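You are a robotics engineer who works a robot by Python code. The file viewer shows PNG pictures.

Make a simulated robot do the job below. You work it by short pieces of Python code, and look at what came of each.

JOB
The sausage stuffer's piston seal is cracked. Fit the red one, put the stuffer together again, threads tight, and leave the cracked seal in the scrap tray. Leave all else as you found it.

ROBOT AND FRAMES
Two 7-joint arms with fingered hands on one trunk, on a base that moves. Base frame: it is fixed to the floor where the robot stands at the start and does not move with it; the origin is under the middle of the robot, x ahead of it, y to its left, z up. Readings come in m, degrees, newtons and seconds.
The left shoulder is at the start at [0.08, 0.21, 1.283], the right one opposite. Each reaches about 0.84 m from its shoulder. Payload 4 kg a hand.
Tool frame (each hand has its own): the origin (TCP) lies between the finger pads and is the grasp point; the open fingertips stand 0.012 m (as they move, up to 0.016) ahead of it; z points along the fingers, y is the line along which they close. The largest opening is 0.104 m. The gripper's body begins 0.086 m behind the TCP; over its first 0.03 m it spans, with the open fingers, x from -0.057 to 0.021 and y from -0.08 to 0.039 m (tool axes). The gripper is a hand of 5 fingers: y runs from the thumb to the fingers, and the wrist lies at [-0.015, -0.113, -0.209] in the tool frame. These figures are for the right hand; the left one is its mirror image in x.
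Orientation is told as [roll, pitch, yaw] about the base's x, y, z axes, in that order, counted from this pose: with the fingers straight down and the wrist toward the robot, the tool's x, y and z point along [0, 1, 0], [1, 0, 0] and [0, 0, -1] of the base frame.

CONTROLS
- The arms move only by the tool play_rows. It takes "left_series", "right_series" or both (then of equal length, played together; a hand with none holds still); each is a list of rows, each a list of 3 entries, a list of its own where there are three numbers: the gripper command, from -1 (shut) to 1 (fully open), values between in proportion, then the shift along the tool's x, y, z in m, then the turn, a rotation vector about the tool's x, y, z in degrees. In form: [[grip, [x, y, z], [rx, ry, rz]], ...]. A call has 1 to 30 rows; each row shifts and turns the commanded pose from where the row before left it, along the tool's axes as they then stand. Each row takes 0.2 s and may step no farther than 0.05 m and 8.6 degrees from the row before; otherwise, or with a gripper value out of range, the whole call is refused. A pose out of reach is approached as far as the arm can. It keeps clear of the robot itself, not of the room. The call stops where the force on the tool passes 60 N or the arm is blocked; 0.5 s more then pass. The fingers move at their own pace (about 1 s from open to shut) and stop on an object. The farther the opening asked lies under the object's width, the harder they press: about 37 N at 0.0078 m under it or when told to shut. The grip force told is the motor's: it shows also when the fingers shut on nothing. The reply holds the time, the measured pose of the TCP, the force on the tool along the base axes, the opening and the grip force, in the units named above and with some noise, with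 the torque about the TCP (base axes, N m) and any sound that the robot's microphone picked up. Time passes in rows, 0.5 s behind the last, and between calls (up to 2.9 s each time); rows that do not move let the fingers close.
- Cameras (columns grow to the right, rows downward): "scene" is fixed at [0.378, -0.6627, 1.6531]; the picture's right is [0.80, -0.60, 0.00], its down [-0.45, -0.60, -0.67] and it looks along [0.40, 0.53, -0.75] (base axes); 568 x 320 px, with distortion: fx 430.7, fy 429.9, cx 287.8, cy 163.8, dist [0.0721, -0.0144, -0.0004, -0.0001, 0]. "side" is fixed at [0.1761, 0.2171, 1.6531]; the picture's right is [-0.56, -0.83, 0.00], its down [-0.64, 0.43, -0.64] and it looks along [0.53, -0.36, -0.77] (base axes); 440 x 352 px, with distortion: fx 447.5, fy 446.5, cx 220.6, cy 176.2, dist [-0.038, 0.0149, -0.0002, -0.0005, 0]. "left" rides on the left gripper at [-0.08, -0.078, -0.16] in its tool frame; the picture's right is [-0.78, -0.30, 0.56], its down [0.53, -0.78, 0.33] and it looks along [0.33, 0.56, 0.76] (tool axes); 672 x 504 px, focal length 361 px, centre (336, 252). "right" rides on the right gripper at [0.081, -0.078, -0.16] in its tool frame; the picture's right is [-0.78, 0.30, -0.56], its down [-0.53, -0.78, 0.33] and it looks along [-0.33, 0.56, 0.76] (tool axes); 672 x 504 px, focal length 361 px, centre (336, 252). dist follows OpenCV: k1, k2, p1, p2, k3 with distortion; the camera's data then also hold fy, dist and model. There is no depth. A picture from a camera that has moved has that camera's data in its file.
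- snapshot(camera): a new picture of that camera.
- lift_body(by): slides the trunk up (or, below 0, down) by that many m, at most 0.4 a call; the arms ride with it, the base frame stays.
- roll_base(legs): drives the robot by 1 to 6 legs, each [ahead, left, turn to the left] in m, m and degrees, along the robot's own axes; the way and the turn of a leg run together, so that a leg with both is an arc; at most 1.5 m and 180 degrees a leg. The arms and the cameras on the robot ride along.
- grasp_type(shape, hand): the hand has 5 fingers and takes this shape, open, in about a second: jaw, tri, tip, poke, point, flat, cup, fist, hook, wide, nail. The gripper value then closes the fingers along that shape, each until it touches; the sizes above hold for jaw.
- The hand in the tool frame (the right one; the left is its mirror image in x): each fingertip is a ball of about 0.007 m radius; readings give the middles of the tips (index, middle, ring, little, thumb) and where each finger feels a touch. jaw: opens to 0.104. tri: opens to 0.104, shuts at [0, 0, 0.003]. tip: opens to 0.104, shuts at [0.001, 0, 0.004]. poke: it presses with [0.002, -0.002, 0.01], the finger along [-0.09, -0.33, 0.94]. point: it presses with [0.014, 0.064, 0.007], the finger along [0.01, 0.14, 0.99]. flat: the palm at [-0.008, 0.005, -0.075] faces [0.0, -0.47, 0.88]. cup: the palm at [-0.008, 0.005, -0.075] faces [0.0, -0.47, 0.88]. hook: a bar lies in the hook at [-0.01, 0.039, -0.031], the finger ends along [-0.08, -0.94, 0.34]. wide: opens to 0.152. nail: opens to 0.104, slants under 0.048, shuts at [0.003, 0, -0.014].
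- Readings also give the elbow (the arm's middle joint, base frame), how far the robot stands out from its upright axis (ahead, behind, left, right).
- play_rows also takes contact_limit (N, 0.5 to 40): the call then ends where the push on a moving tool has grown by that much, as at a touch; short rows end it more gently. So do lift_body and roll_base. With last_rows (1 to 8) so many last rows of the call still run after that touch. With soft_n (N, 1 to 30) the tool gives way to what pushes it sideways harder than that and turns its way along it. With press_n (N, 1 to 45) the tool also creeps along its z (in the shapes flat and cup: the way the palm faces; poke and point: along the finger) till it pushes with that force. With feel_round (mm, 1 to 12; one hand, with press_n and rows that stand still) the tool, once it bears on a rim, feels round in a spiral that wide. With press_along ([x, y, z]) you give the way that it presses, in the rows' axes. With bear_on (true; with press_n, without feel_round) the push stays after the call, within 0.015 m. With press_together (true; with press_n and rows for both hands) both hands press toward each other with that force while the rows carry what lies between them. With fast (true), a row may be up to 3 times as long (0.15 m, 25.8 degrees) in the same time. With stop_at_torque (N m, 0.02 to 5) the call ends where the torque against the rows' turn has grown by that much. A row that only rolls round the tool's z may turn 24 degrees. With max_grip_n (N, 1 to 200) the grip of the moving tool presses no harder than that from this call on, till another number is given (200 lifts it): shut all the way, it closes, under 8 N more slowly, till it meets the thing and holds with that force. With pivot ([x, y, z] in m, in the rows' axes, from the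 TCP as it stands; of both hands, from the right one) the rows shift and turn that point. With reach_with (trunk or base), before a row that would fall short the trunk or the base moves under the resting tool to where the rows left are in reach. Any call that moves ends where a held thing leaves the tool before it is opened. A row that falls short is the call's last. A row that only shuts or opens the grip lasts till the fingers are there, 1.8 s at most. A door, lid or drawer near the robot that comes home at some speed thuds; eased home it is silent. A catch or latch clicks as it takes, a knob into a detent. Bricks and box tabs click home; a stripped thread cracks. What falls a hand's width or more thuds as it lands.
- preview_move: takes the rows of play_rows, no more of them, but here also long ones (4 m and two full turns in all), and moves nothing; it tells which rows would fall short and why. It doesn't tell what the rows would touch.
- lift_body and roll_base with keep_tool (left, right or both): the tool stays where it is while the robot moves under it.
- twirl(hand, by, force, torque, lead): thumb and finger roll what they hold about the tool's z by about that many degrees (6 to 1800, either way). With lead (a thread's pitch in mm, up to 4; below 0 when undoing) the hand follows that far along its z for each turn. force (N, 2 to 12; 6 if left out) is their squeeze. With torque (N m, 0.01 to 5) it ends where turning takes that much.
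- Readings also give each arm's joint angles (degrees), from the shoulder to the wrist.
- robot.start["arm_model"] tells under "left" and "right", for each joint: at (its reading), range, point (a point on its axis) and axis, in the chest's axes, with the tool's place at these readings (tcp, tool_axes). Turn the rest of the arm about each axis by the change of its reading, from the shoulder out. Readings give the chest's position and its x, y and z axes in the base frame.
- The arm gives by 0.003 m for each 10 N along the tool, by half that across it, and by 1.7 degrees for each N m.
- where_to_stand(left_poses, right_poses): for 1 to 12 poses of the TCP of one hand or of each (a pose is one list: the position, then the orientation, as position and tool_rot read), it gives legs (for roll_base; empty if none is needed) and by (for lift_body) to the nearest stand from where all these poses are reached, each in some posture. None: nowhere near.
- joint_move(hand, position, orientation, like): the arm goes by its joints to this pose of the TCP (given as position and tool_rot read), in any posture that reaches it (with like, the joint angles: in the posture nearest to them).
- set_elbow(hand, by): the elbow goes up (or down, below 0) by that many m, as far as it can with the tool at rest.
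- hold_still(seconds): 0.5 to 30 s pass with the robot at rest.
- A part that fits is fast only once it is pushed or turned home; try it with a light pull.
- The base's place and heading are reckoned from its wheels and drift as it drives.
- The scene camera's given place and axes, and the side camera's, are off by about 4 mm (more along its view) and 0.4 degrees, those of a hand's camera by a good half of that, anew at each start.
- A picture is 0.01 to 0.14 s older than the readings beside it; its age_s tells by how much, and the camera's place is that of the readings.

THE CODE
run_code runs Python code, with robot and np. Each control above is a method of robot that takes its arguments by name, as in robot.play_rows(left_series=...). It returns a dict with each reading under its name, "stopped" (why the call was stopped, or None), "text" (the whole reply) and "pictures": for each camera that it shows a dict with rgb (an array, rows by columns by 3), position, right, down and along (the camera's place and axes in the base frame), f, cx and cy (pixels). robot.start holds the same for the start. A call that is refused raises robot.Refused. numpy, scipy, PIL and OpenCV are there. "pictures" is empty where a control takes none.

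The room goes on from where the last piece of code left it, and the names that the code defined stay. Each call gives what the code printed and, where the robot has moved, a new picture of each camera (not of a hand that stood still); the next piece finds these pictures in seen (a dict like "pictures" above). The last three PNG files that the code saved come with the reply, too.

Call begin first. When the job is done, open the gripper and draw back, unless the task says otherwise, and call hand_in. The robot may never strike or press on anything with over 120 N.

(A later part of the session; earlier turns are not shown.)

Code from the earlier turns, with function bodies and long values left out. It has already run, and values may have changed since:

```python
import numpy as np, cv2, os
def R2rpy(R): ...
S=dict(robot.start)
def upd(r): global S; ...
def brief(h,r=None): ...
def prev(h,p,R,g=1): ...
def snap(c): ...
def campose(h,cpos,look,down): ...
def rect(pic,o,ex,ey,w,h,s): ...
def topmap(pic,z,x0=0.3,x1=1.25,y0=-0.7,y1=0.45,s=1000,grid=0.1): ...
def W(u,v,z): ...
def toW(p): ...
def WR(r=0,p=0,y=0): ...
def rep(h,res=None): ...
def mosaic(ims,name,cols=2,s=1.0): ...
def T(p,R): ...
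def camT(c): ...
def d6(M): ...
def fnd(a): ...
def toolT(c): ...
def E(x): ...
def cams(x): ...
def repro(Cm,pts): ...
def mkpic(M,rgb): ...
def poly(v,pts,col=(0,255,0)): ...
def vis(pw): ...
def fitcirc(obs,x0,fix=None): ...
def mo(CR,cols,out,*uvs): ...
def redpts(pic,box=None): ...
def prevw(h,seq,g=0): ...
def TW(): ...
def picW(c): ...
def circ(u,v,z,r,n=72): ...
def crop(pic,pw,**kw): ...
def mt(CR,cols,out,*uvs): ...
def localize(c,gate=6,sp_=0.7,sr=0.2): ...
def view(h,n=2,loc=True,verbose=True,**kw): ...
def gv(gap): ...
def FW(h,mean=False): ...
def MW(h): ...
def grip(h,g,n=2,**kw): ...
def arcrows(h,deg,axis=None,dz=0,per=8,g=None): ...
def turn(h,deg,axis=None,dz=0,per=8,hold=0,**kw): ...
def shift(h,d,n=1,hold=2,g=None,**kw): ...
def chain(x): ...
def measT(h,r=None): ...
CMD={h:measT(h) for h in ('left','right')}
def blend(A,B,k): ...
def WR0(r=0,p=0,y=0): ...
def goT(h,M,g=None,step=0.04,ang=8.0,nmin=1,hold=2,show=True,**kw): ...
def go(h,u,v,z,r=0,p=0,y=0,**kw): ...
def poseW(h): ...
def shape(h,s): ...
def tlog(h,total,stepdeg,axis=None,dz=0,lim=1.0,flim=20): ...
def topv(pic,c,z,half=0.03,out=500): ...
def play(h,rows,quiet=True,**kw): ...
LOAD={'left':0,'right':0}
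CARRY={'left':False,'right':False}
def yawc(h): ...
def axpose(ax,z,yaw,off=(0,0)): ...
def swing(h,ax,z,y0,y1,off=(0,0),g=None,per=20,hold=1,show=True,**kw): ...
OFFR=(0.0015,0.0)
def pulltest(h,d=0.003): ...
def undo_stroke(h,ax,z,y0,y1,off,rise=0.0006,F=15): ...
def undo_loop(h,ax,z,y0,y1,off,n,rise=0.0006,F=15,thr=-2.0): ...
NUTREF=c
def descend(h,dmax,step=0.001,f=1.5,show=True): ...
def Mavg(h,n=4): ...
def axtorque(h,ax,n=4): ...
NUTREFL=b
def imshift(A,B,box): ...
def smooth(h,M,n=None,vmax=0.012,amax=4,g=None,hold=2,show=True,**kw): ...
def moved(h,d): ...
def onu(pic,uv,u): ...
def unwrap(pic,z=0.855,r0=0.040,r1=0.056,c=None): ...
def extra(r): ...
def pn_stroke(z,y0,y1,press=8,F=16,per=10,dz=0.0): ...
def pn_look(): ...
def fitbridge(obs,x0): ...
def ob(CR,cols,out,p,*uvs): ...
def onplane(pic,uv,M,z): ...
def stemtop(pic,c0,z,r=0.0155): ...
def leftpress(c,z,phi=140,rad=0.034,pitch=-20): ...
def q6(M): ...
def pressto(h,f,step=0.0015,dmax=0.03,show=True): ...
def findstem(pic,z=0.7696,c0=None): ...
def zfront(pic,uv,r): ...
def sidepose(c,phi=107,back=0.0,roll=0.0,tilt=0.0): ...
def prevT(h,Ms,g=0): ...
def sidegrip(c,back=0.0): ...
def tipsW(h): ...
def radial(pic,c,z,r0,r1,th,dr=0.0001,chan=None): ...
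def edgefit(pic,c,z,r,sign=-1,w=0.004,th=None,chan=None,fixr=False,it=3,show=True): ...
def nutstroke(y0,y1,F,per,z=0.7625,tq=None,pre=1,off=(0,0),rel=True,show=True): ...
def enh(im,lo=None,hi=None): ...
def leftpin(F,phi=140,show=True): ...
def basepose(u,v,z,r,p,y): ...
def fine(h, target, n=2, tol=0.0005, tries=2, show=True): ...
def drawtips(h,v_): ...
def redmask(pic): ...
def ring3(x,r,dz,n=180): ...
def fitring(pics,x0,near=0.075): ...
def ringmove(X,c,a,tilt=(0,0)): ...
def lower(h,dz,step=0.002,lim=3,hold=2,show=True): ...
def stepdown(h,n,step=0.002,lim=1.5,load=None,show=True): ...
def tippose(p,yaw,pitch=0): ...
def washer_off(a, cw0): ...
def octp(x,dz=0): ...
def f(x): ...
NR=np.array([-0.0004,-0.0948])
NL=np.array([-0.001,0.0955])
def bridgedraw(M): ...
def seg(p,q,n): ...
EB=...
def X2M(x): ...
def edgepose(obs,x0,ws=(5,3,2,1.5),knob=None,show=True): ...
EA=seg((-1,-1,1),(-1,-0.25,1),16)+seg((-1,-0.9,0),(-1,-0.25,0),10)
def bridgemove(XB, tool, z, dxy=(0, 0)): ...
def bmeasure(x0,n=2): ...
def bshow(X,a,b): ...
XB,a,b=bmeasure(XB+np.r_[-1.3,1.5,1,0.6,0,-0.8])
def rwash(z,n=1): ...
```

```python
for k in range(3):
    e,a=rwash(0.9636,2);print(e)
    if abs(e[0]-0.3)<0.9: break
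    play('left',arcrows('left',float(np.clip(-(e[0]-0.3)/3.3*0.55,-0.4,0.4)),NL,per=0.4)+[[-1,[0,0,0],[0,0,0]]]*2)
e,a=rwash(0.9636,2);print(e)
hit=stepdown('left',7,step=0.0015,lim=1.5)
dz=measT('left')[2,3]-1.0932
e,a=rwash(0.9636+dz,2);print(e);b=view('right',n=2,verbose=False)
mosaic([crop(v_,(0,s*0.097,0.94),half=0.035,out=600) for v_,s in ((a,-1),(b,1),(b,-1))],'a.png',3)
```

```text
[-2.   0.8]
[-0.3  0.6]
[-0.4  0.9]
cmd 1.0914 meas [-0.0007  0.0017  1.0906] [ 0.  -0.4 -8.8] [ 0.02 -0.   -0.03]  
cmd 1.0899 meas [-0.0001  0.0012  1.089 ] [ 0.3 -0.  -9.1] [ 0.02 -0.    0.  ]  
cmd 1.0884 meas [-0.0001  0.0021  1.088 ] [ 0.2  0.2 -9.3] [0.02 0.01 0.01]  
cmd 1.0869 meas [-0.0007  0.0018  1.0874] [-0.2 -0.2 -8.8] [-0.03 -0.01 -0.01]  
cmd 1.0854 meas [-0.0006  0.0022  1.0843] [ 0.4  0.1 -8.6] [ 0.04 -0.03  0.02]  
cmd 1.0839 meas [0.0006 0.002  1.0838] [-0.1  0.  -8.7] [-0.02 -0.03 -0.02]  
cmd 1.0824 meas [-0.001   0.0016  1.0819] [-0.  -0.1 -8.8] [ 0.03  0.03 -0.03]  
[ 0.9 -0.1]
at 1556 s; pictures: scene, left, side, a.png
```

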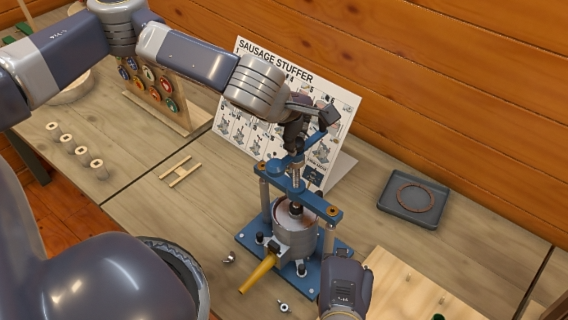

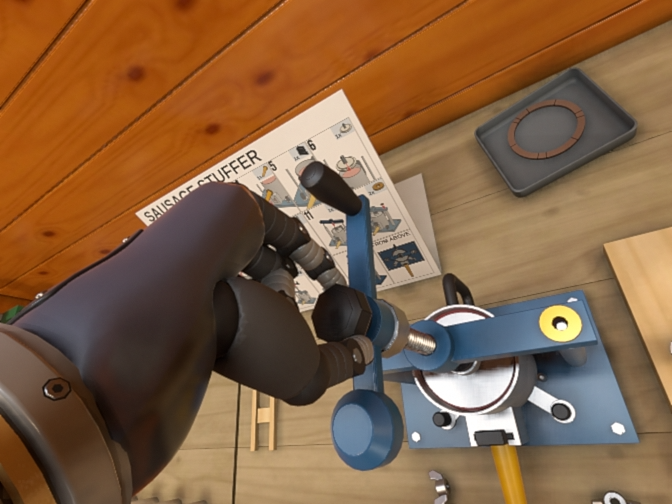

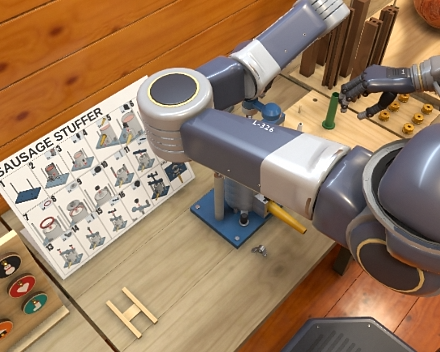

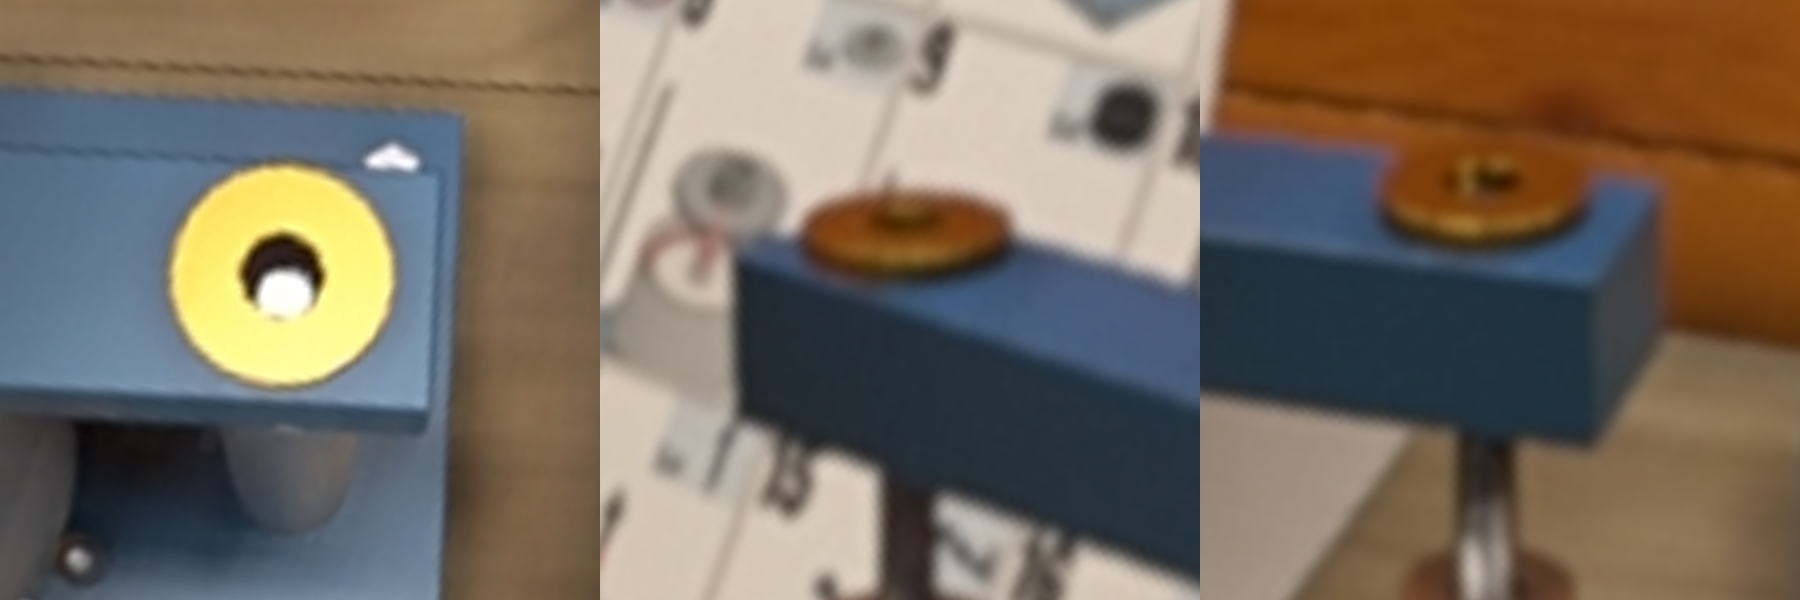

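```python
hit=stepdown('left',8,step=0.0015,lim=1.5)
a=view('left',n=2,verbose=False);b=view('right',n=2,verbose=False)
mosaic([crop(v_,(0,s*0.097,0.935),half=0.03,out=600) for v_,s in ((a,-1),(b,1),(b,-1))],'a.png',3)
```

```text
cmd 1.0809 meas [-0.0002  0.0011  1.08  ] [-0.2  0.  -8.6] [ 0.    0.01 -0.01]  
cmd 1.0794 meas [-0.001   0.0009  1.0791] [ 0.  -0.1 -9.1] [ 0.    0.   -0.01]  
cmd 1.0779 meas [0.0003 0.0026 1.0779] [-0.1  0.2 -9. ] [-0.02 -0.01 -0.03]  
cmd 1.0764 meas [-0.0002  0.0018  1.0763] [ 0.1  0.2 -8.8] [ 0.01  0.02 -0.03]  
cmd 1.0749 meas [-0.0001  0.0022  1.0745] [ 0.1  0.1 -8.9] [0.02 0.04 0.  ]  
cmd 1.0734 meas [-0.0005  0.0018  1.0726] [ 0.2 -0.3 -8.8] [-0.01  0.    0.  ]  
cmd 1.0719 meas [-0.0007  0.0017  1.0723] [-0.  -0.1 -9.1] [ 0.02 -0.04  0.01]  
cmd 1.0704 meas [ 0.0001 -0.0002  1.07  ] [ 0.1 -0.3 -9.1] [0.03 0.   0.  ]
at 1563 s; pictures: scene, left, side, a.png
```

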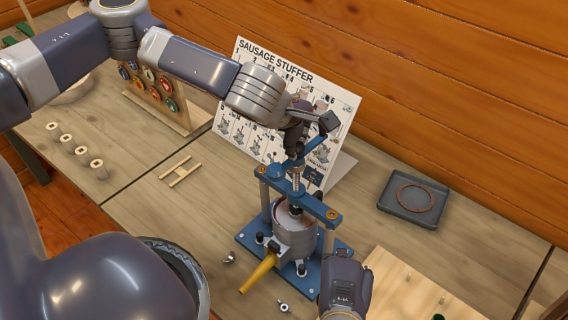

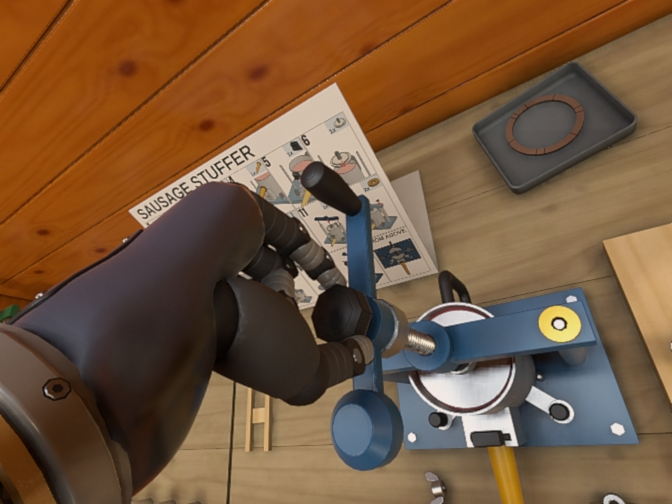

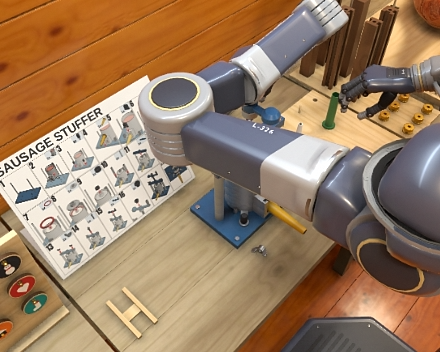

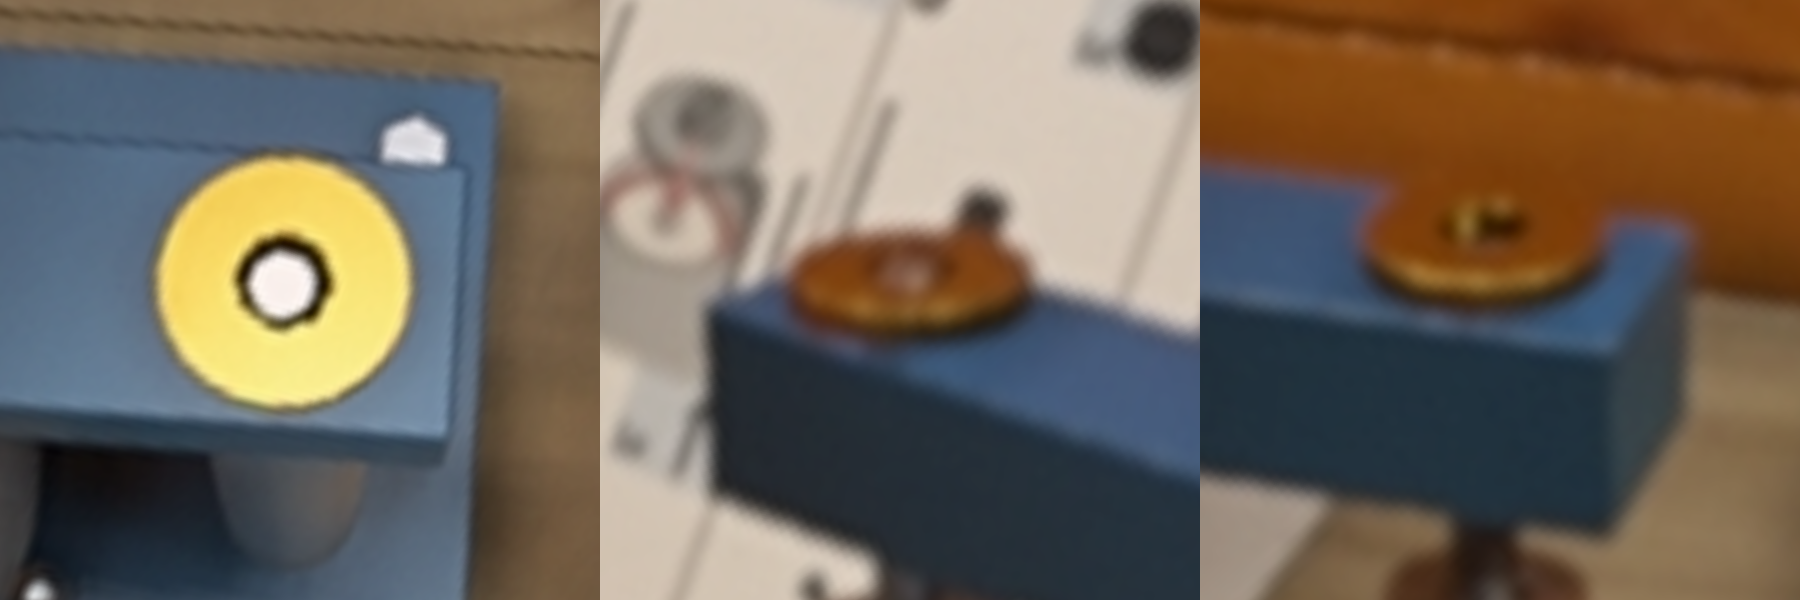

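```python
hit=stepdown('left',14,step=0.0015,lim=7.5)
a=view('left',n=2,verbose=False);b=view('right',n=2,verbose=False)
XB=edgepose([(a,EA),(b,EB)],[-0.5,0.3,900.,0,0,0.2],ws=(3,2,1.5),knob=a['tool'][:3,3])
mosaic([crop(v_,(0,s*0.097,0.915),half=0.035,out=450) for v_,s in ((a,-1),(b,1),(b,-1))]+[crop(b,(0,0,0.89),half=0.045,out=450)],'a.png',4)
```

```text
cmd 1.0689 meas [0.0004 0.0008 1.0689] [-0.2 -0.2 -9.1] [-0.03 -0.03  0.02]  
cmd 1.0674 meas [-0.0014  0.0024  1.0678] [-0.4 -0.4 -8.7] [ 0.02 -0.   -0.03]  
cmd 1.0659 meas [0.0003 0.0014 1.0659] [ 0. -0. -9.] [0.   0.   0.02]  
cmd 1.0644 meas [-0.0014  0.0026  1.0645] [ 0.1  0.3 -9.2] [ 0.03  0.   -0.02]  
cmd 1.0629 meas [-0.0006  0.0012  1.0629] [-0.4 -0.1 -9.1] [ 0.02 -0.02  0.01]  
cmd 1.0614 meas [0.0004 0.001  1.0614] [-0.1 -0.1 -8.6] [0.04 0.   0.01]  
cmd 1.0599 meas [-0.0006  0.0028  1.0602] [-0.5  0.1 -8.7] [-0.03  0.03  0.03]  
cmd 1.0584 meas [0.0003 0.0015 1.0565] [-0.2 -0.1 -8.7] [-0.01  0.05  0.05]  
cmd 1.0569 meas [0.     0.0017 1.0554] [ 0.  -0.1 -8.9] [-0.04  0.02 -0.02]  
cmd 1.0554 meas [-0.0004  0.0016  1.0563] [-0.  -0.4 -8.3] [-0.01  0.03  0.05]  
cmd 1.0539 meas [-0.0016 -0.      1.055 ] [ 0.1 -2.  -6.2] [-0.02 -0.01  0.  ]  
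cmd 1.0524 meas [-0.0011  0.001   1.0537] [ 0.7 -3.8 -3.7] [-0.02  0.02  0.05]  
cmd 1.0509 meas [-0.0009  0.0008  1.0534] [ 0.1 -4.4 -1.9] [-0.03  0.04  0.04]  
cmd 1.0494 meas [0.0001 0.0005 1.0539] [ 0.3 -4.2  0.8] [-0.06  0.06  0.02]  
bridge [  0.54   1.55 899.83  -0.13  -2.43  -0.52] inl 99 102 | hole-rod L [2.4 1.2] R [0.1 1.2] z 0.8996 0.9
at 1576 s; pictures: scene, left, side, a.png
```

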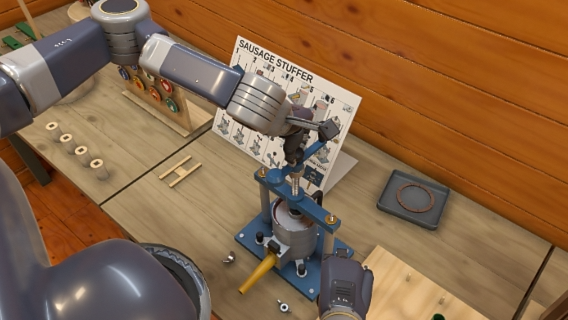

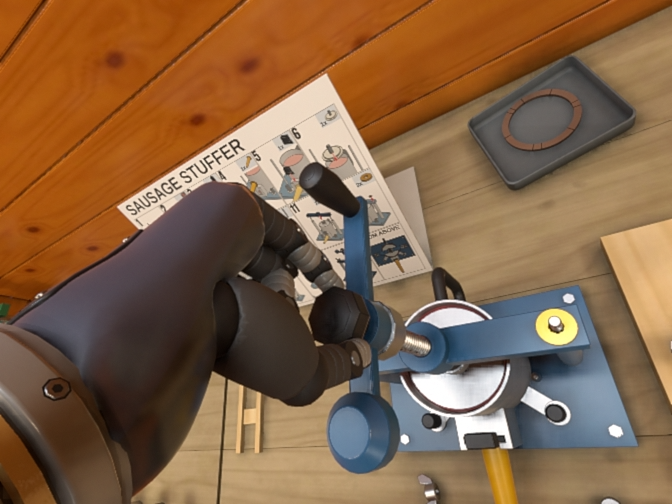

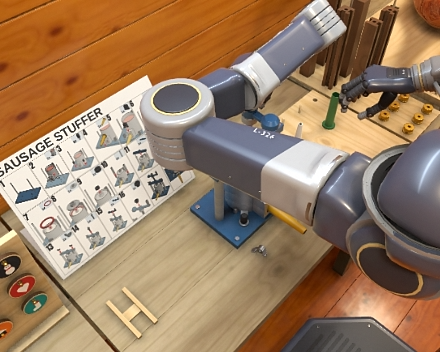

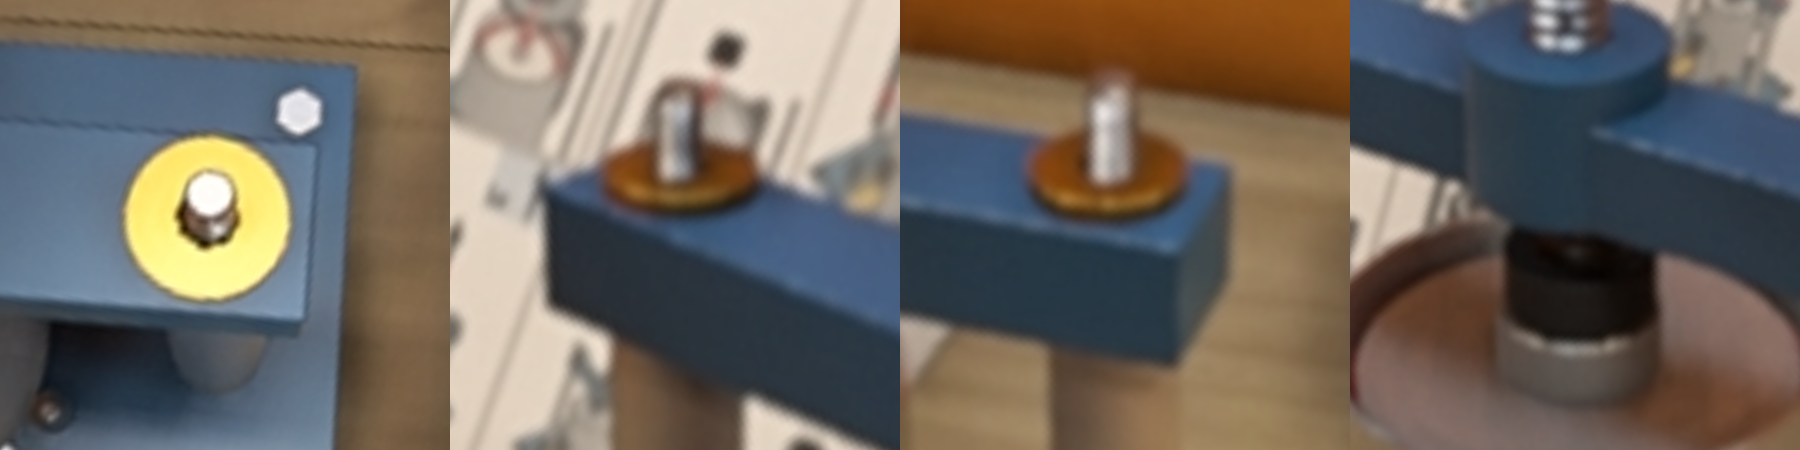

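```python
LOAD['left']=0
shift('left',[0,-0.002,0.0003],hold=1)
play('left',[[-1,[0,0,0],[0,0,0]]]*2,max_grip_n=6)
r=play('left',[[gv(0.046),[0,0,0],[0,0,0]]]*3);rep('left',r)
shift('left',[0,0,0.06],n=6,hold=2)
a=view('left',n=3);b=view('right',n=3)
XB=edgepose([(a,EA),(b,EB)],[-0.5,0.3,900.,0,0,0.2],ws=(3,2,1.5),knob=np.array([0,0,0]))
mosaic([a,b],'a.png',2)
print(S['left_joint angles'],toW(np.array(S['left_elbow'])))
```

```text
(rebased by [-1.3 -0.4 -3.9 -0.1 -0.3 -0.2] )
left t 1576.5 W [-0.0007 -0.0016  1.0536] rpy [-0.1  0.  17.6] F [-0.2 -1.3  0. ] M [-0.02  0.04  0.06] gap 0.0245 gf 24.6 stop None
left t 1580.4 W [-0.001   0.0007  1.0547] rpy [ 0.   0.1 17.4] F [-1.3  0.3 -0.4] M [ 0.01 -0.02 -0.01] gap 0.0452 gf 0.0 stop None
   (rebased by [ 1.4 -0.   4.   0.1  0.   0.2] )
left t 1582.1 W [-0.0011 -0.0003  1.1096] rpy [-0.1  0.1 17.4] F [0.1 0.4 0. ] M [0.02 0.01 0.  ] gap 0.0452 gf 0.1 stop None
  loc left n 54 tool W [-0.0007 -0.0012  1.1096] rpy [-0.09  0.07 17.36] corr mm [ 0.2 -0.1  0.1]
  loc right n 65 tool W [-0.1352 -0.1952  0.9852] rpy [ -0.73 -25.54  32.35] corr mm [ 0.5 -0.7 -0.2]
bridge [  0.79   1.59 899.68  -0.13  -2.19  -0.5 ] inl 99 104 | hole-rod L [2.6 1.3] R [0.4 1.2] z 0.8995 0.8999
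[3.3, 92.3, -82.9, 88.6, 55.1, -103.4, 96.2] [-0.1198  0.2828  1.2861]
at 1582 s; pictures: scene, left, side, a.png
```

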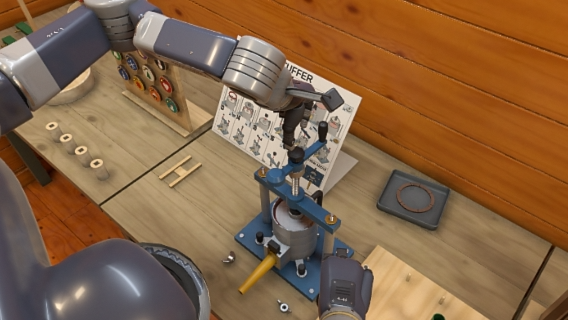

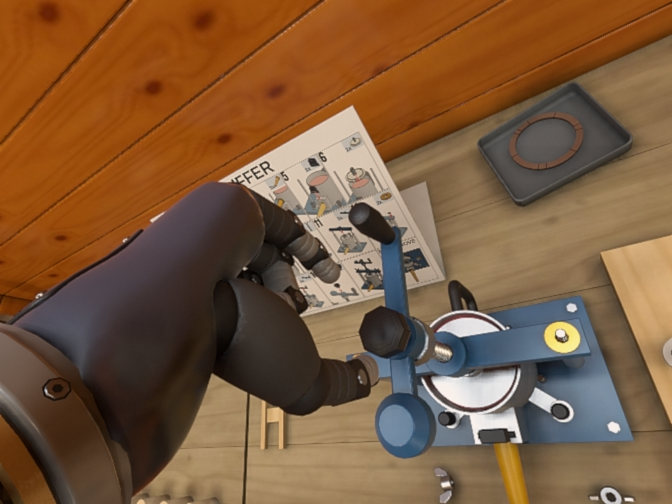

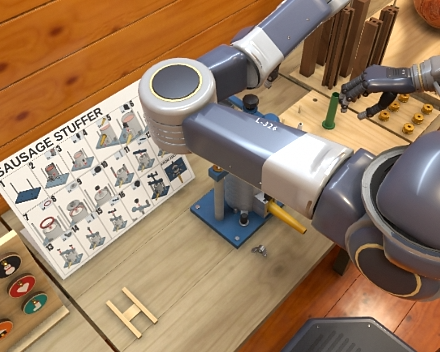

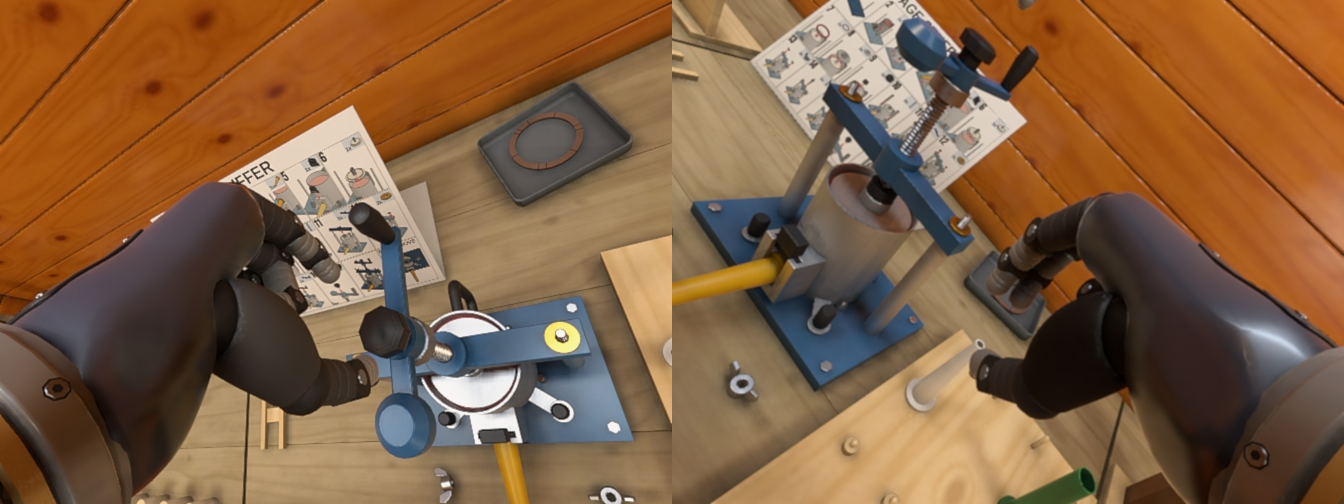

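```python
go('left',-0.02,0.06,1.16,0,0,10,show=False)
r=upd(robot.set_elbow(hand='left',by=-0.3));CMD['left']=measT('left');print(S['left_joint angles'],toW(np.array(S['left_elbow'])));rep('left')
prevw('left',[(-0.16,0.20,1.14,0,0,-15),(-0.2,0.22,0.98,0,-15,-40)])
prevw('right',[(-0.13,-0.12,0.96,0,0,30),(-0.14,-0.089,0.80,0,0,20),(-0.14,-0.089,0.73,0,0,20)])
print(S['right_joint angles'],toW(np.array(S['right_elbow'])))
```

```text
[12.8, 84.4, -64.9, 101.3, 48.1, -114.5, 79.3] [-0.1321  0.3278  1.2378]
left t 1584.5 W [-0.0194  0.0598  1.1592] rpy [-0.  -0.1 10.2] F [0.1 0.5 0. ] M [ 0.01 -0.03 -0.01] gap 0.0452 gf 0.0 stop None
[1, 2] left hand would fall short: row 2 (row 2: the arm would meet the robot's body; short by 0.138 m and 24.0 degrees; another posture of the arm reaches the last pose; with reach_with the robot looks for a place from which the rows are in reach)
left fingertips at the last pose, as now bent (base frame): [[0.507, -0.056, 0.985], [0.471, -0.027, 1.026], [0.473, -0.01, 1.032], [0.476, 0.001, 1.039], [0.454, -0.029, 0.97]]
[1, 2, 3] right hand would fall short: row 1, 2, 3 (row 1: the arm would meet the robot's body; short by 0.035 m and 12.0 degrees; another posture of the arm reaches the last pose; with reach_with the robot looks for a place from which the rows are in reach)
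right fingertips at the last pose, as now bent (base frame): [[0.617, -0.315, 0.725], [0.626, -0.329, 0.725], [0.61, -0.359, 0.784], [0.615, -0.369, 0.791], [0.584, -0.346, 0.726]]
[107.3, 82.9, -131.7, 126.3, 146.1, -1.5, -91.1] [-0.5221 -0.4582  1.2521]
at 1585 s; pictures: scene, left, side
```

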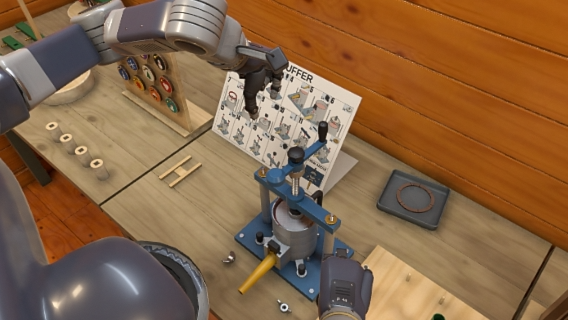

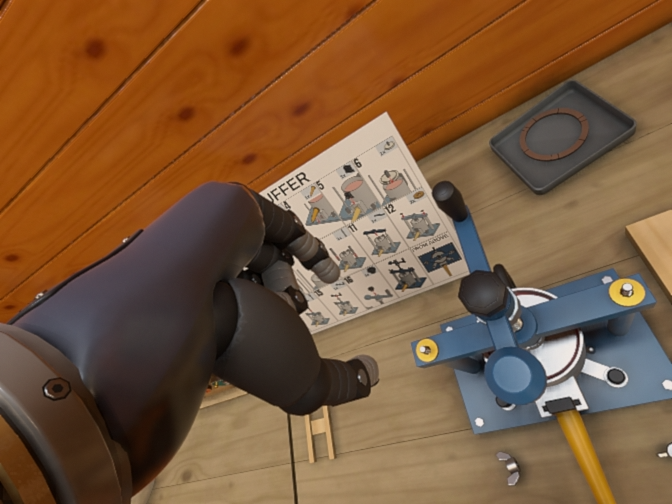

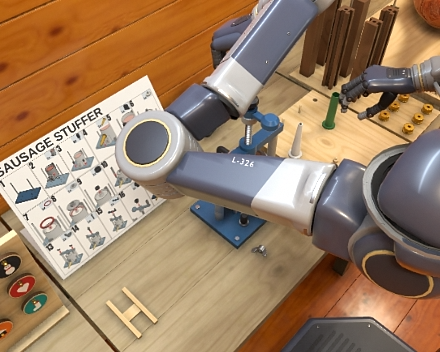

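```python
prevw('right',[(-0.05,-0.27,1.03,0,-20,35),(0.10,-0.28,1.05,0,-20,20)])
prevw('left',[(0.0,0.15,1.16,0,-20,5),(0.05,0.27,1.08,0,-25,0)])
```

```text
[1, 2] right hand would fall short: row 2 (row 2: the arm would meet the robot's body; short by 0.019 m and 2.0 degrees; another posture of the arm reaches the last pose; with reach_with the robot looks for a place from which the rows are in reach)
right fingertips at the last pose, as now bent (base frame): [[0.892, -0.451, 1.053], [0.901, -0.465, 1.053], [0.87, -0.504, 1.099], [0.873, -0.515, 1.105], [0.86, -0.481, 1.039]]
[1, 2] every row is in reach
left fingertips at the last pose, as now bent (base frame): [[0.743, 0.064, 1.09], [0.691, 0.062, 1.122], [0.68, 0.076, 1.128], [0.674, 0.086, 1.134], [0.688, 0.053, 1.065]]
at 1585 s; pictures: scene, side
```

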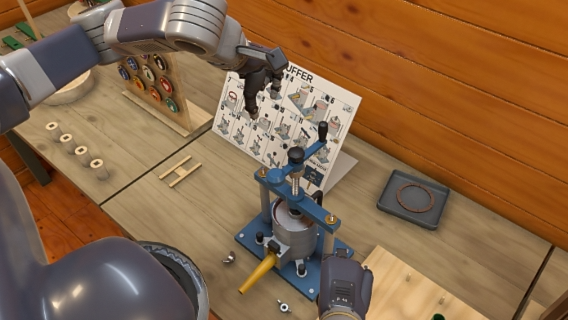

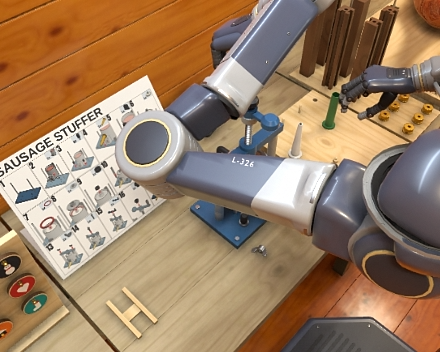

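```python
go('left',0.0,0.15,1.16,0,-20,5,show=False);go('left',0.05,0.27,1.10,0,-25,0,show=False)
r=upd(robot.set_elbow(hand='left',by=-0.3));CMD['left']=measT('left');print(S['left_joint angles'],toW(np.array(S['left_elbow'])));rep('left')
go('right',-0.05,-0.27,1.03,0,-20,35,step=0.02);print(S['right_joint angles'],toW(np.array(S['right_elbow'])))
r=upd(robot.set_elbow(hand='right',by=-0.3));CMD['right']=measT('right');print(S['right_joint angles'],toW(np.array(S['right_elbow'])));rep('right')
prevw('right',[(-0.13,-0.14,0.96,0,0,30),(-0.14,-0.089,0.80,0,0,20),(-0.14,-0.089,0.73,0,0,20)])
prevw('left',[(-0.1,0.25,1.03,0,-15,-20),(-0.17,0.2,0.98,0,-15,-45)])
```

```text
[32.7, 29.1, -28.5, 117.0, 12.8, -79.5, 6.1] [-0.3106  0.3247  0.9983]
left t 1590.1 W [0.0514 0.2688 1.1015] rpy [  0.3 -24.9  -0.2] F [-0.1  0.7  1. ] M [ 0.01 -0.02  0.01] gap 0.0452 gf 0.1 stop None
right t 1591.9 W [-0.0481 -0.2695  1.03  ] rpy [ -0.2 -20.3  35.2] F [ 0.7 -0.1  0.2] M [0.02 0.02 0.  ] gap 0.0288 gf 0.1 stop None
[93.3, 94.8, -112.1, 108.5, 143.3, -20.6, -65.6] [-0.453  -0.4749  1.302 ]
[83.3, 29.6, -51.4, 108.6, 71.2, -84.2, -42.4] [-0.4185 -0.316   1.0003]
right t 1594.5 W [-0.0497 -0.269   1.03  ] rpy [ -0.2 -20.3  35.2] F [0.7 0.1 0.6] M [ 0.01 -0.    0.01] gap 0.0288 gf 0.1 stop None
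[1, 2, 3] every row is in reach
right fingertips at the last pose, as now bent (base frame): [[0.618, -0.316, 0.727], [0.626, -0.329, 0.727], [0.611, -0.359, 0.786], [0.616, -0.369, 0.793], [0.584, -0.346, 0.728]]
[1, 2] every row is in reach
left fingertips at the last pose, as now bent (base frame): [[0.538, -0.072, 0.984], [0.505, -0.04, 1.025], [0.509, -0.023, 1.031], [0.512, -0.012, 1.038], [0.488, -0.04, 0.969]]
at 1594 s; pictures: scene, right, left, side
```

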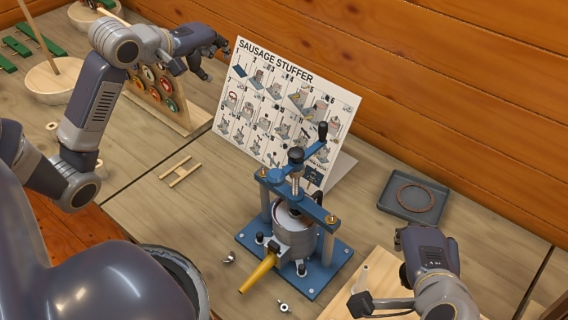

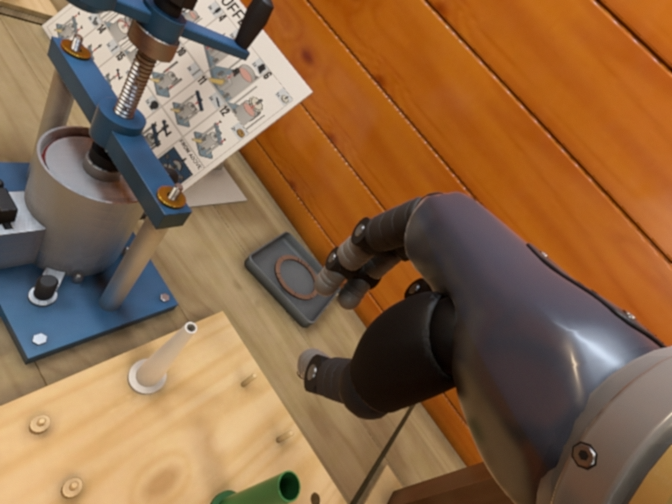

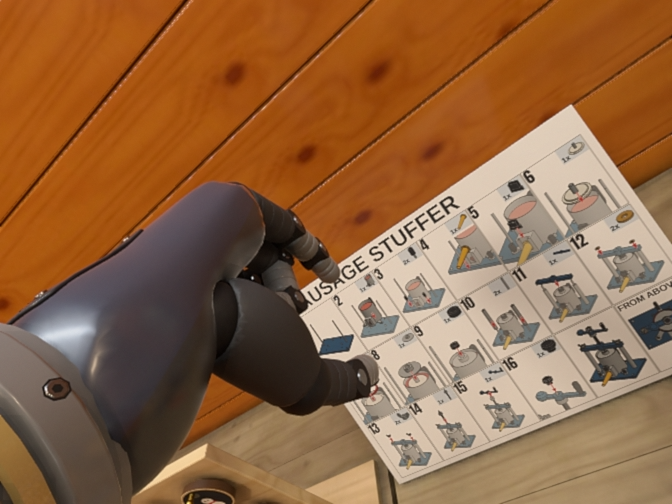

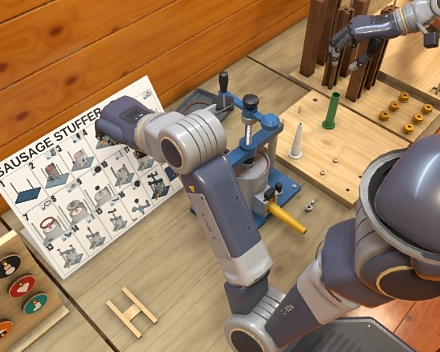

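```python
go('left',-0.1,0.25,1.03,0,-15,-20,show=False);go('left',-0.17,0.2,0.98,0,-15,-45,show=True)
go('right',-0.14,-0.16,0.97,0,0,30,show=False,g=gv(0.045))
WNR=np.array([-0.140,-0.089])
go('right',WNR[0],WNR[1],0.80,0,0,20,show=False,step=0.03)
go('right',WNR[0],WNR[1],0.765,0,0,20,step=0.012)
b=view('right',n=5);a=view('left',n=3)
mosaic([topv(b,WNR,0.7325,half=0.025,out=600),crop(b,(*WNR,0.73),half=0.028,out=600),a],'a.png',3)
```

```text
left t 1598.2 W [-0.1707  0.2021  0.9798] rpy [  0.2 -15.3 -45.2] F [-1.4 -0.3  0.2] M [ 0.01  0.01 -0.04] gap 0.0455 gf 0.0 stop None
   (rebased by [ 0.2 -0.4 -3.   0.1  0.   0.4] )
   (rebased by [-1.5  0.1  3.3  0.2  0.1 -0.4] )
right t 1603.3 W [-0.14   -0.0897  0.7655] rpy [-0.1 -0.2 19.9] F [ 0.4 -0.5 -0.5] M [-0.01  0.02  0.02] gap 0.0436 gf 0.2 stop None
  loc right n 8 tool W [-0.1395 -0.0896  0.7656] rpy [ 0.01 -0.26 19.82] corr mm [0.2 0.2 0.3]
  loc left n 11 tool W [-0.1706  0.2021  0.9795] rpy [  0.14 -15.31 -45.22] corr mm [ 0.   0.1 -0.1]
at 1603 s; pictures: scene, right, left, side
```

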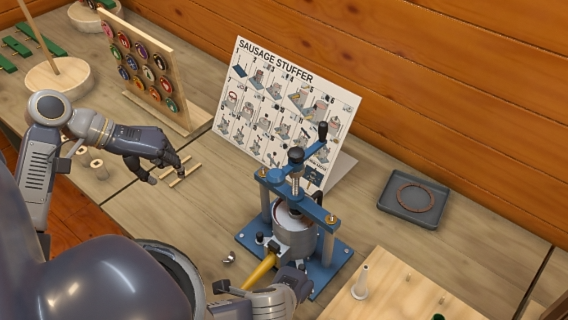

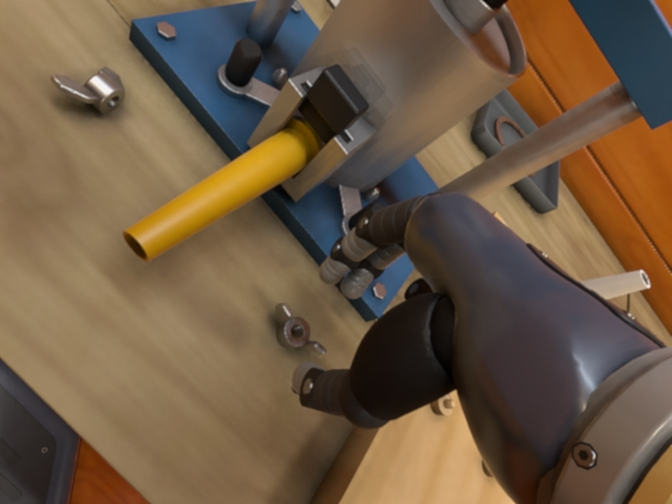

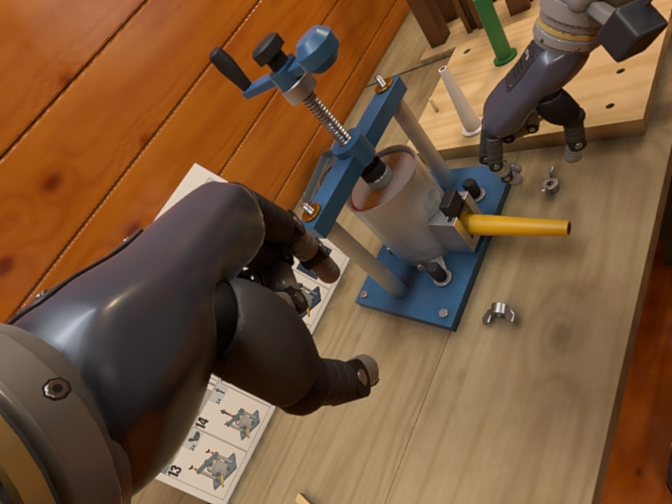

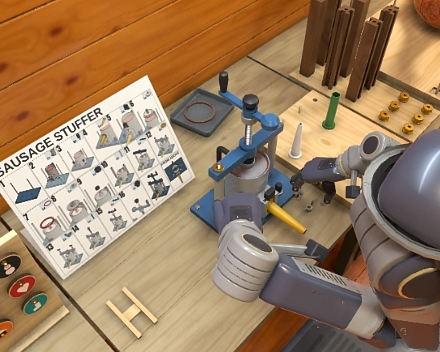

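```python
M=NUTREF['tool'];print(M[:3,3].round(4),R2rpy(M[:3,:3]).round(1));M2=NUTREFL['tool'];print(M2[:3,3].round(4),R2rpy(M2[:3,:3]).round(1))
mosaic([topv(b,WNR,0.7325,half=0.025,out=500),crop(b,(*WNR,0.73),half=0.028,out=500),crop(NUTREF,M[:3,3],half=0.03,out=500),crop(NUTREFL,M2[:3,3],half=0.03,out=500)],'c.png',2)
```

```text
[-0.0003 -0.0933  0.9688] [-0.1  0.1 29.4]
[-0.0008  0.0949  0.9695] [ 0.  -0.  10.4]
at 1603 s; pictures: c.png
```

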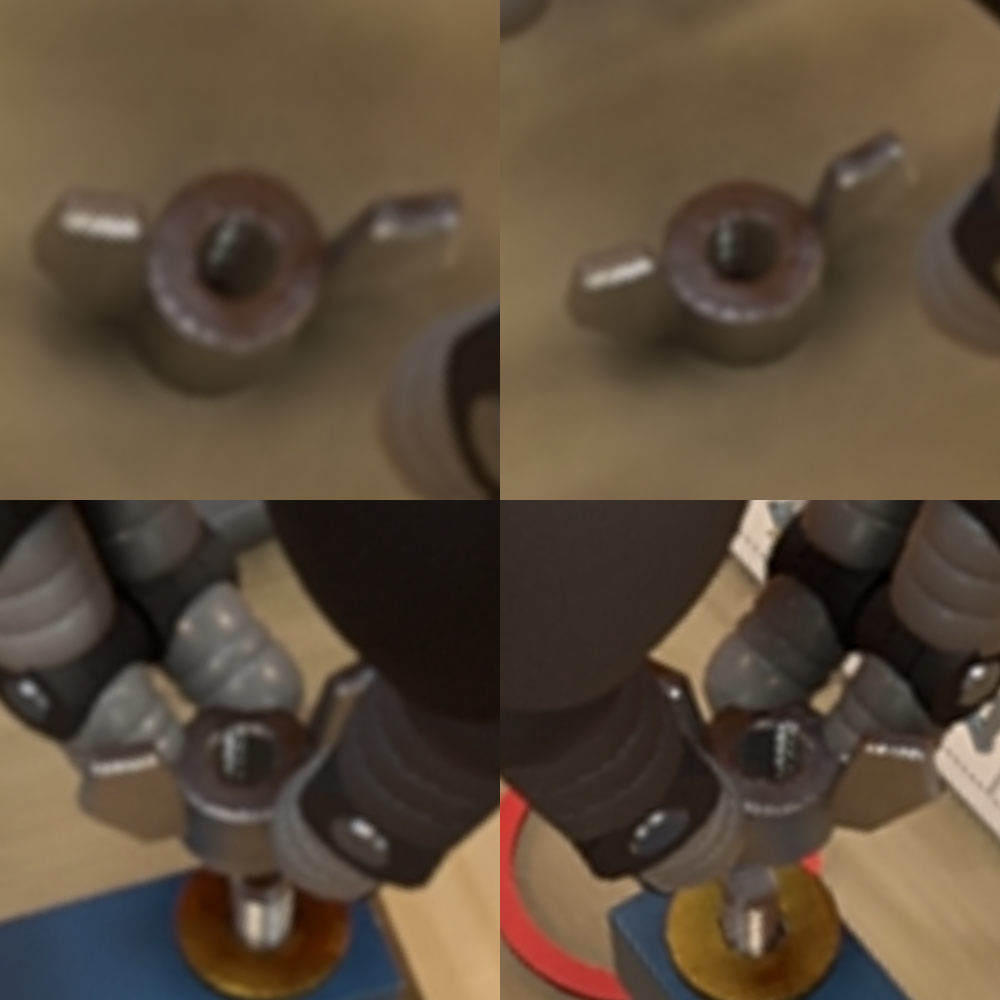

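```python
WNR=np.array([-0.1410,-0.0877])
prevT('right',[axpose(WNR,0.76,0,OFFR),axpose(WNR,0.732,0,OFFR)])
goT('right',axpose(WNR,0.752,0,OFFR),g=gv(0.034),step=0.01,show=False)
b=view('right',n=3)
c_,_=edgefit(b,WNR,0.7325,0.0037,sign=1,w=0.002,th=np.r_[0:360:10])
goT('right',axpose(WNR,0.7335,0,OFFR),step=0.005,show=False)
b=fine('right',axpose(WNR,0.7325,0,OFFR)[:3,3],tries=1)
r=play('right',[[-1,[0,0,0],[0,0,0]]]*5,max_grip_n=12);rep('right',r)
b0=view('right',n=3)
CARRY['right']=True
shift('right',[0,0,0.03],n=6,hold=2)
b1=view('right',n=3)
mosaic([crop(x,x['tool'][:3,3],half=0.028,out=500,draw=[circ(*(x['tool']@[0.0015,0,0,1])[:3],0.0088,n=30)]) for x in (b,b0,b1)],'a.png',3)
```

```text
[1, 2] every row is in reach
  loc right n 13 tool W [-0.1392 -0.0888  0.7528] rpy [ 0.11  0.1  -0.04] corr mm [ 1.4 -0.6 -0.3]
  edgefit c [-0.142  -0.0885] r 0.0044 inliers 20 / 36 rms 0.19
  fine err mm [-1.8 -0.3 -3.1] rpy [ 0.14  0.17 -0.21]
  fine err mm [ 0.4 -0.1 -0.3] rpy [ 0.35  0.11 -0.33]
right t 1607.9 W [-0.1417 -0.0901  0.7331] rpy [ 0.1  0.2 -0.3] F [-1.3  0.4  3.5] M [ 0.02  0.05 -0.02] gap 0.0071 gf 12.1 stop None
   >> right_touch: [[0.0058, 0.0048, 0.0041], [-0.0047, 0.0058, 0.0046], -, -, [0.0009, -0.013, 0.0073]]
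  loc right n 5 tool W [-0.1417 -0.0894  0.7334] rpy [ 0.2   0.35 -0.14] corr mm [0.3 0.1 0.2]
right t 1609.7 W [-0.1425 -0.0886  0.7618] rpy [ 0.1  0.  -0.3] F [-0.2  0.2 -0.5] M [-0.   -0.01  0.  ] gap 0.0063 gf 12.2 stop None
   >> right_touch: [[0.007, 0.0061, 0.0041], [-0.0058, 0.0059, 0.0054], -, -, [-0.0005, -0.0092, 0.003]]
  loc right n 15 tool W [-0.1414 -0.089   0.7619] rpy [ 0.05  0.07 -0.41] corr mm [ 0.4 -0.3 -0.1]
at 1610 s; pictures: scene, right, side, a.png
```

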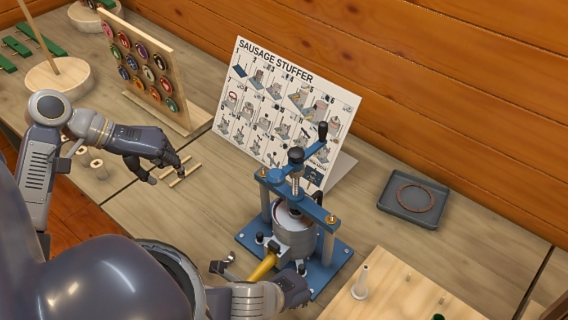

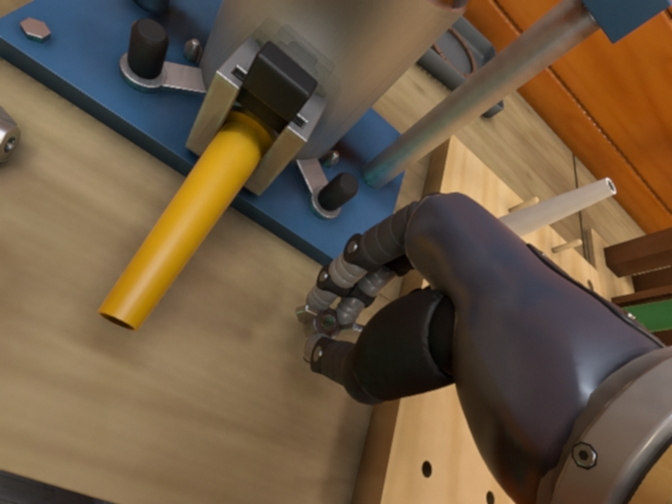

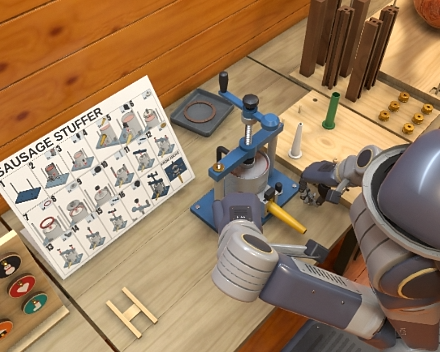

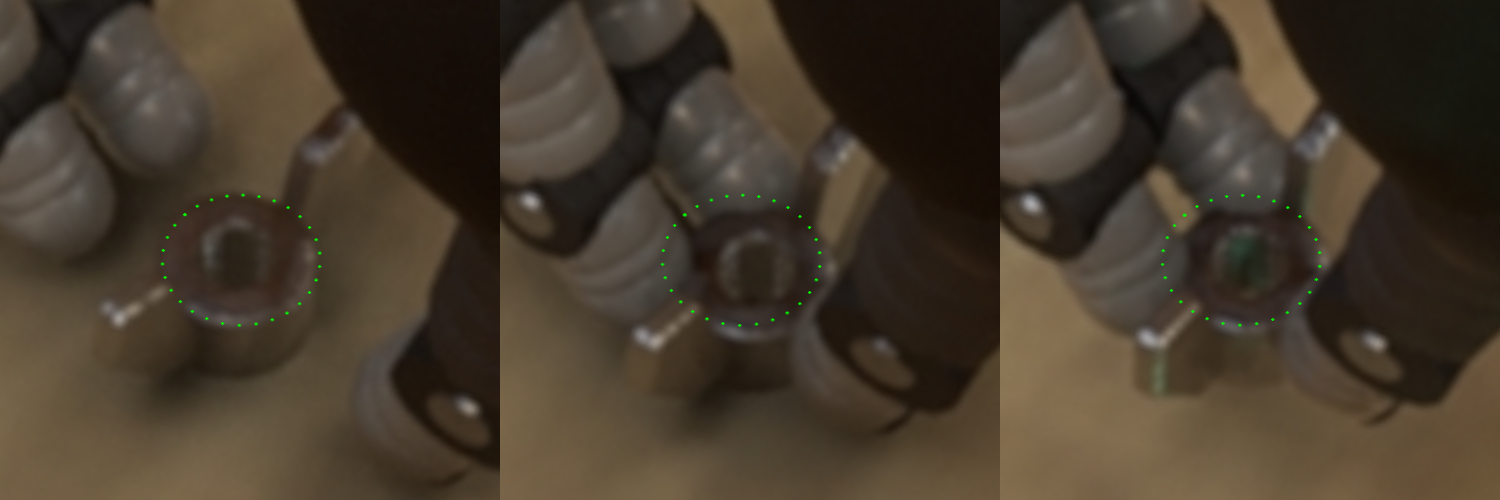

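```python
prevT('right',[T([-0.14,-0.1,0.97],WR0(0,0,30)),axpose(NR,0.97,45,OFFR),axpose(NR,0.97,110,OFFR),axpose(NR,0.97,180,OFFR),axpose(NR,0.935,180,OFFR),axpose(NR,0.935,90,OFFR),axpose(NR,0.935,0,OFFR)])
go('right',-0.14,-0.1,0.97,0,0,30,show=False,step=0.03)
goT('right',axpose(NR,0.97,45,OFFR),step=0.025,show=False)
goT('right',axpose(NR,0.957,45,OFFR),step=0.006)
go('left',-0.13,0.07,0.955,0,-32,-75,step=0.025)
b=view('right',n=4);a=view('left',n=4)
nt=(b['tool']@[0.001,-0.0005,0,1])[:3]
dr=[circ(*nt,0.0088,n=24),circ(nt[0],nt[1],nt[2]-0.012,0.0088,n=24),circ(*NR,0.939,0.003,n=12)]
mosaic([crop(x,(*NR,0.948),half=0.025,out=600,draw=d_) for d_ in (dr,[]) for x in (b,a)],'a.png',2)
```

```text
[3, 5, 8, 11, 12, 16, 20] right hand would fall short: row 4, 5, 6, 7, 8, 9, 10, 11, 12, 13, 14, 15, 16, 17, 18, 19, 20 (row 4: joint 1 at its end (1 is at the shoulder); short by 0.03 m and 3.0 degrees; another posture of the arm reaches the last pose; with reach_with the robot looks for a place from which the rows are in reach)
right t 1616.4 W [ 0.0006 -0.0952  0.9576] rpy [-0.3 -0.2 45.1] F [-1.2  1.2 -1. ] M [ 0.01 -0.01 -0.01] gap 0.0063 gf 12.2 stop None
   >> right_touch: [[0.0061, 0.0049, 0.004], [-0.005, 0.0062, 0.0055], -, -, [-0.0017, -0.0088, 0.0033]]
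left t 1618.3 W [-0.131   0.0718  0.9551] rpy [ -0.4 -31.9 -74.6] F [ 0.   0.2 -0.1] M [ 0.01 -0.    0.02] gap 0.0455 gf 0.1 stop None
   >> right_touch: [[0.0053, 0.0063, 0.0053], [-0.0052, 0.0051, 0.0063], -, -, [-0.0002, -0.0106, 0.0049]]
  loc right n 52 tool W [ 0.0008 -0.0959  0.9582] rpy [-0.27 -0.11 45.05] corr mm [-0.   0.4  0. ]
  loc left n 9 tool W [-0.1304  0.0708  0.9548] rpy [ -0.57 -32.02 -74.33] corr mm [ 0.2 -0.2 -0.2]
at 1618 s; pictures: scene, right, left, side, a.png
```

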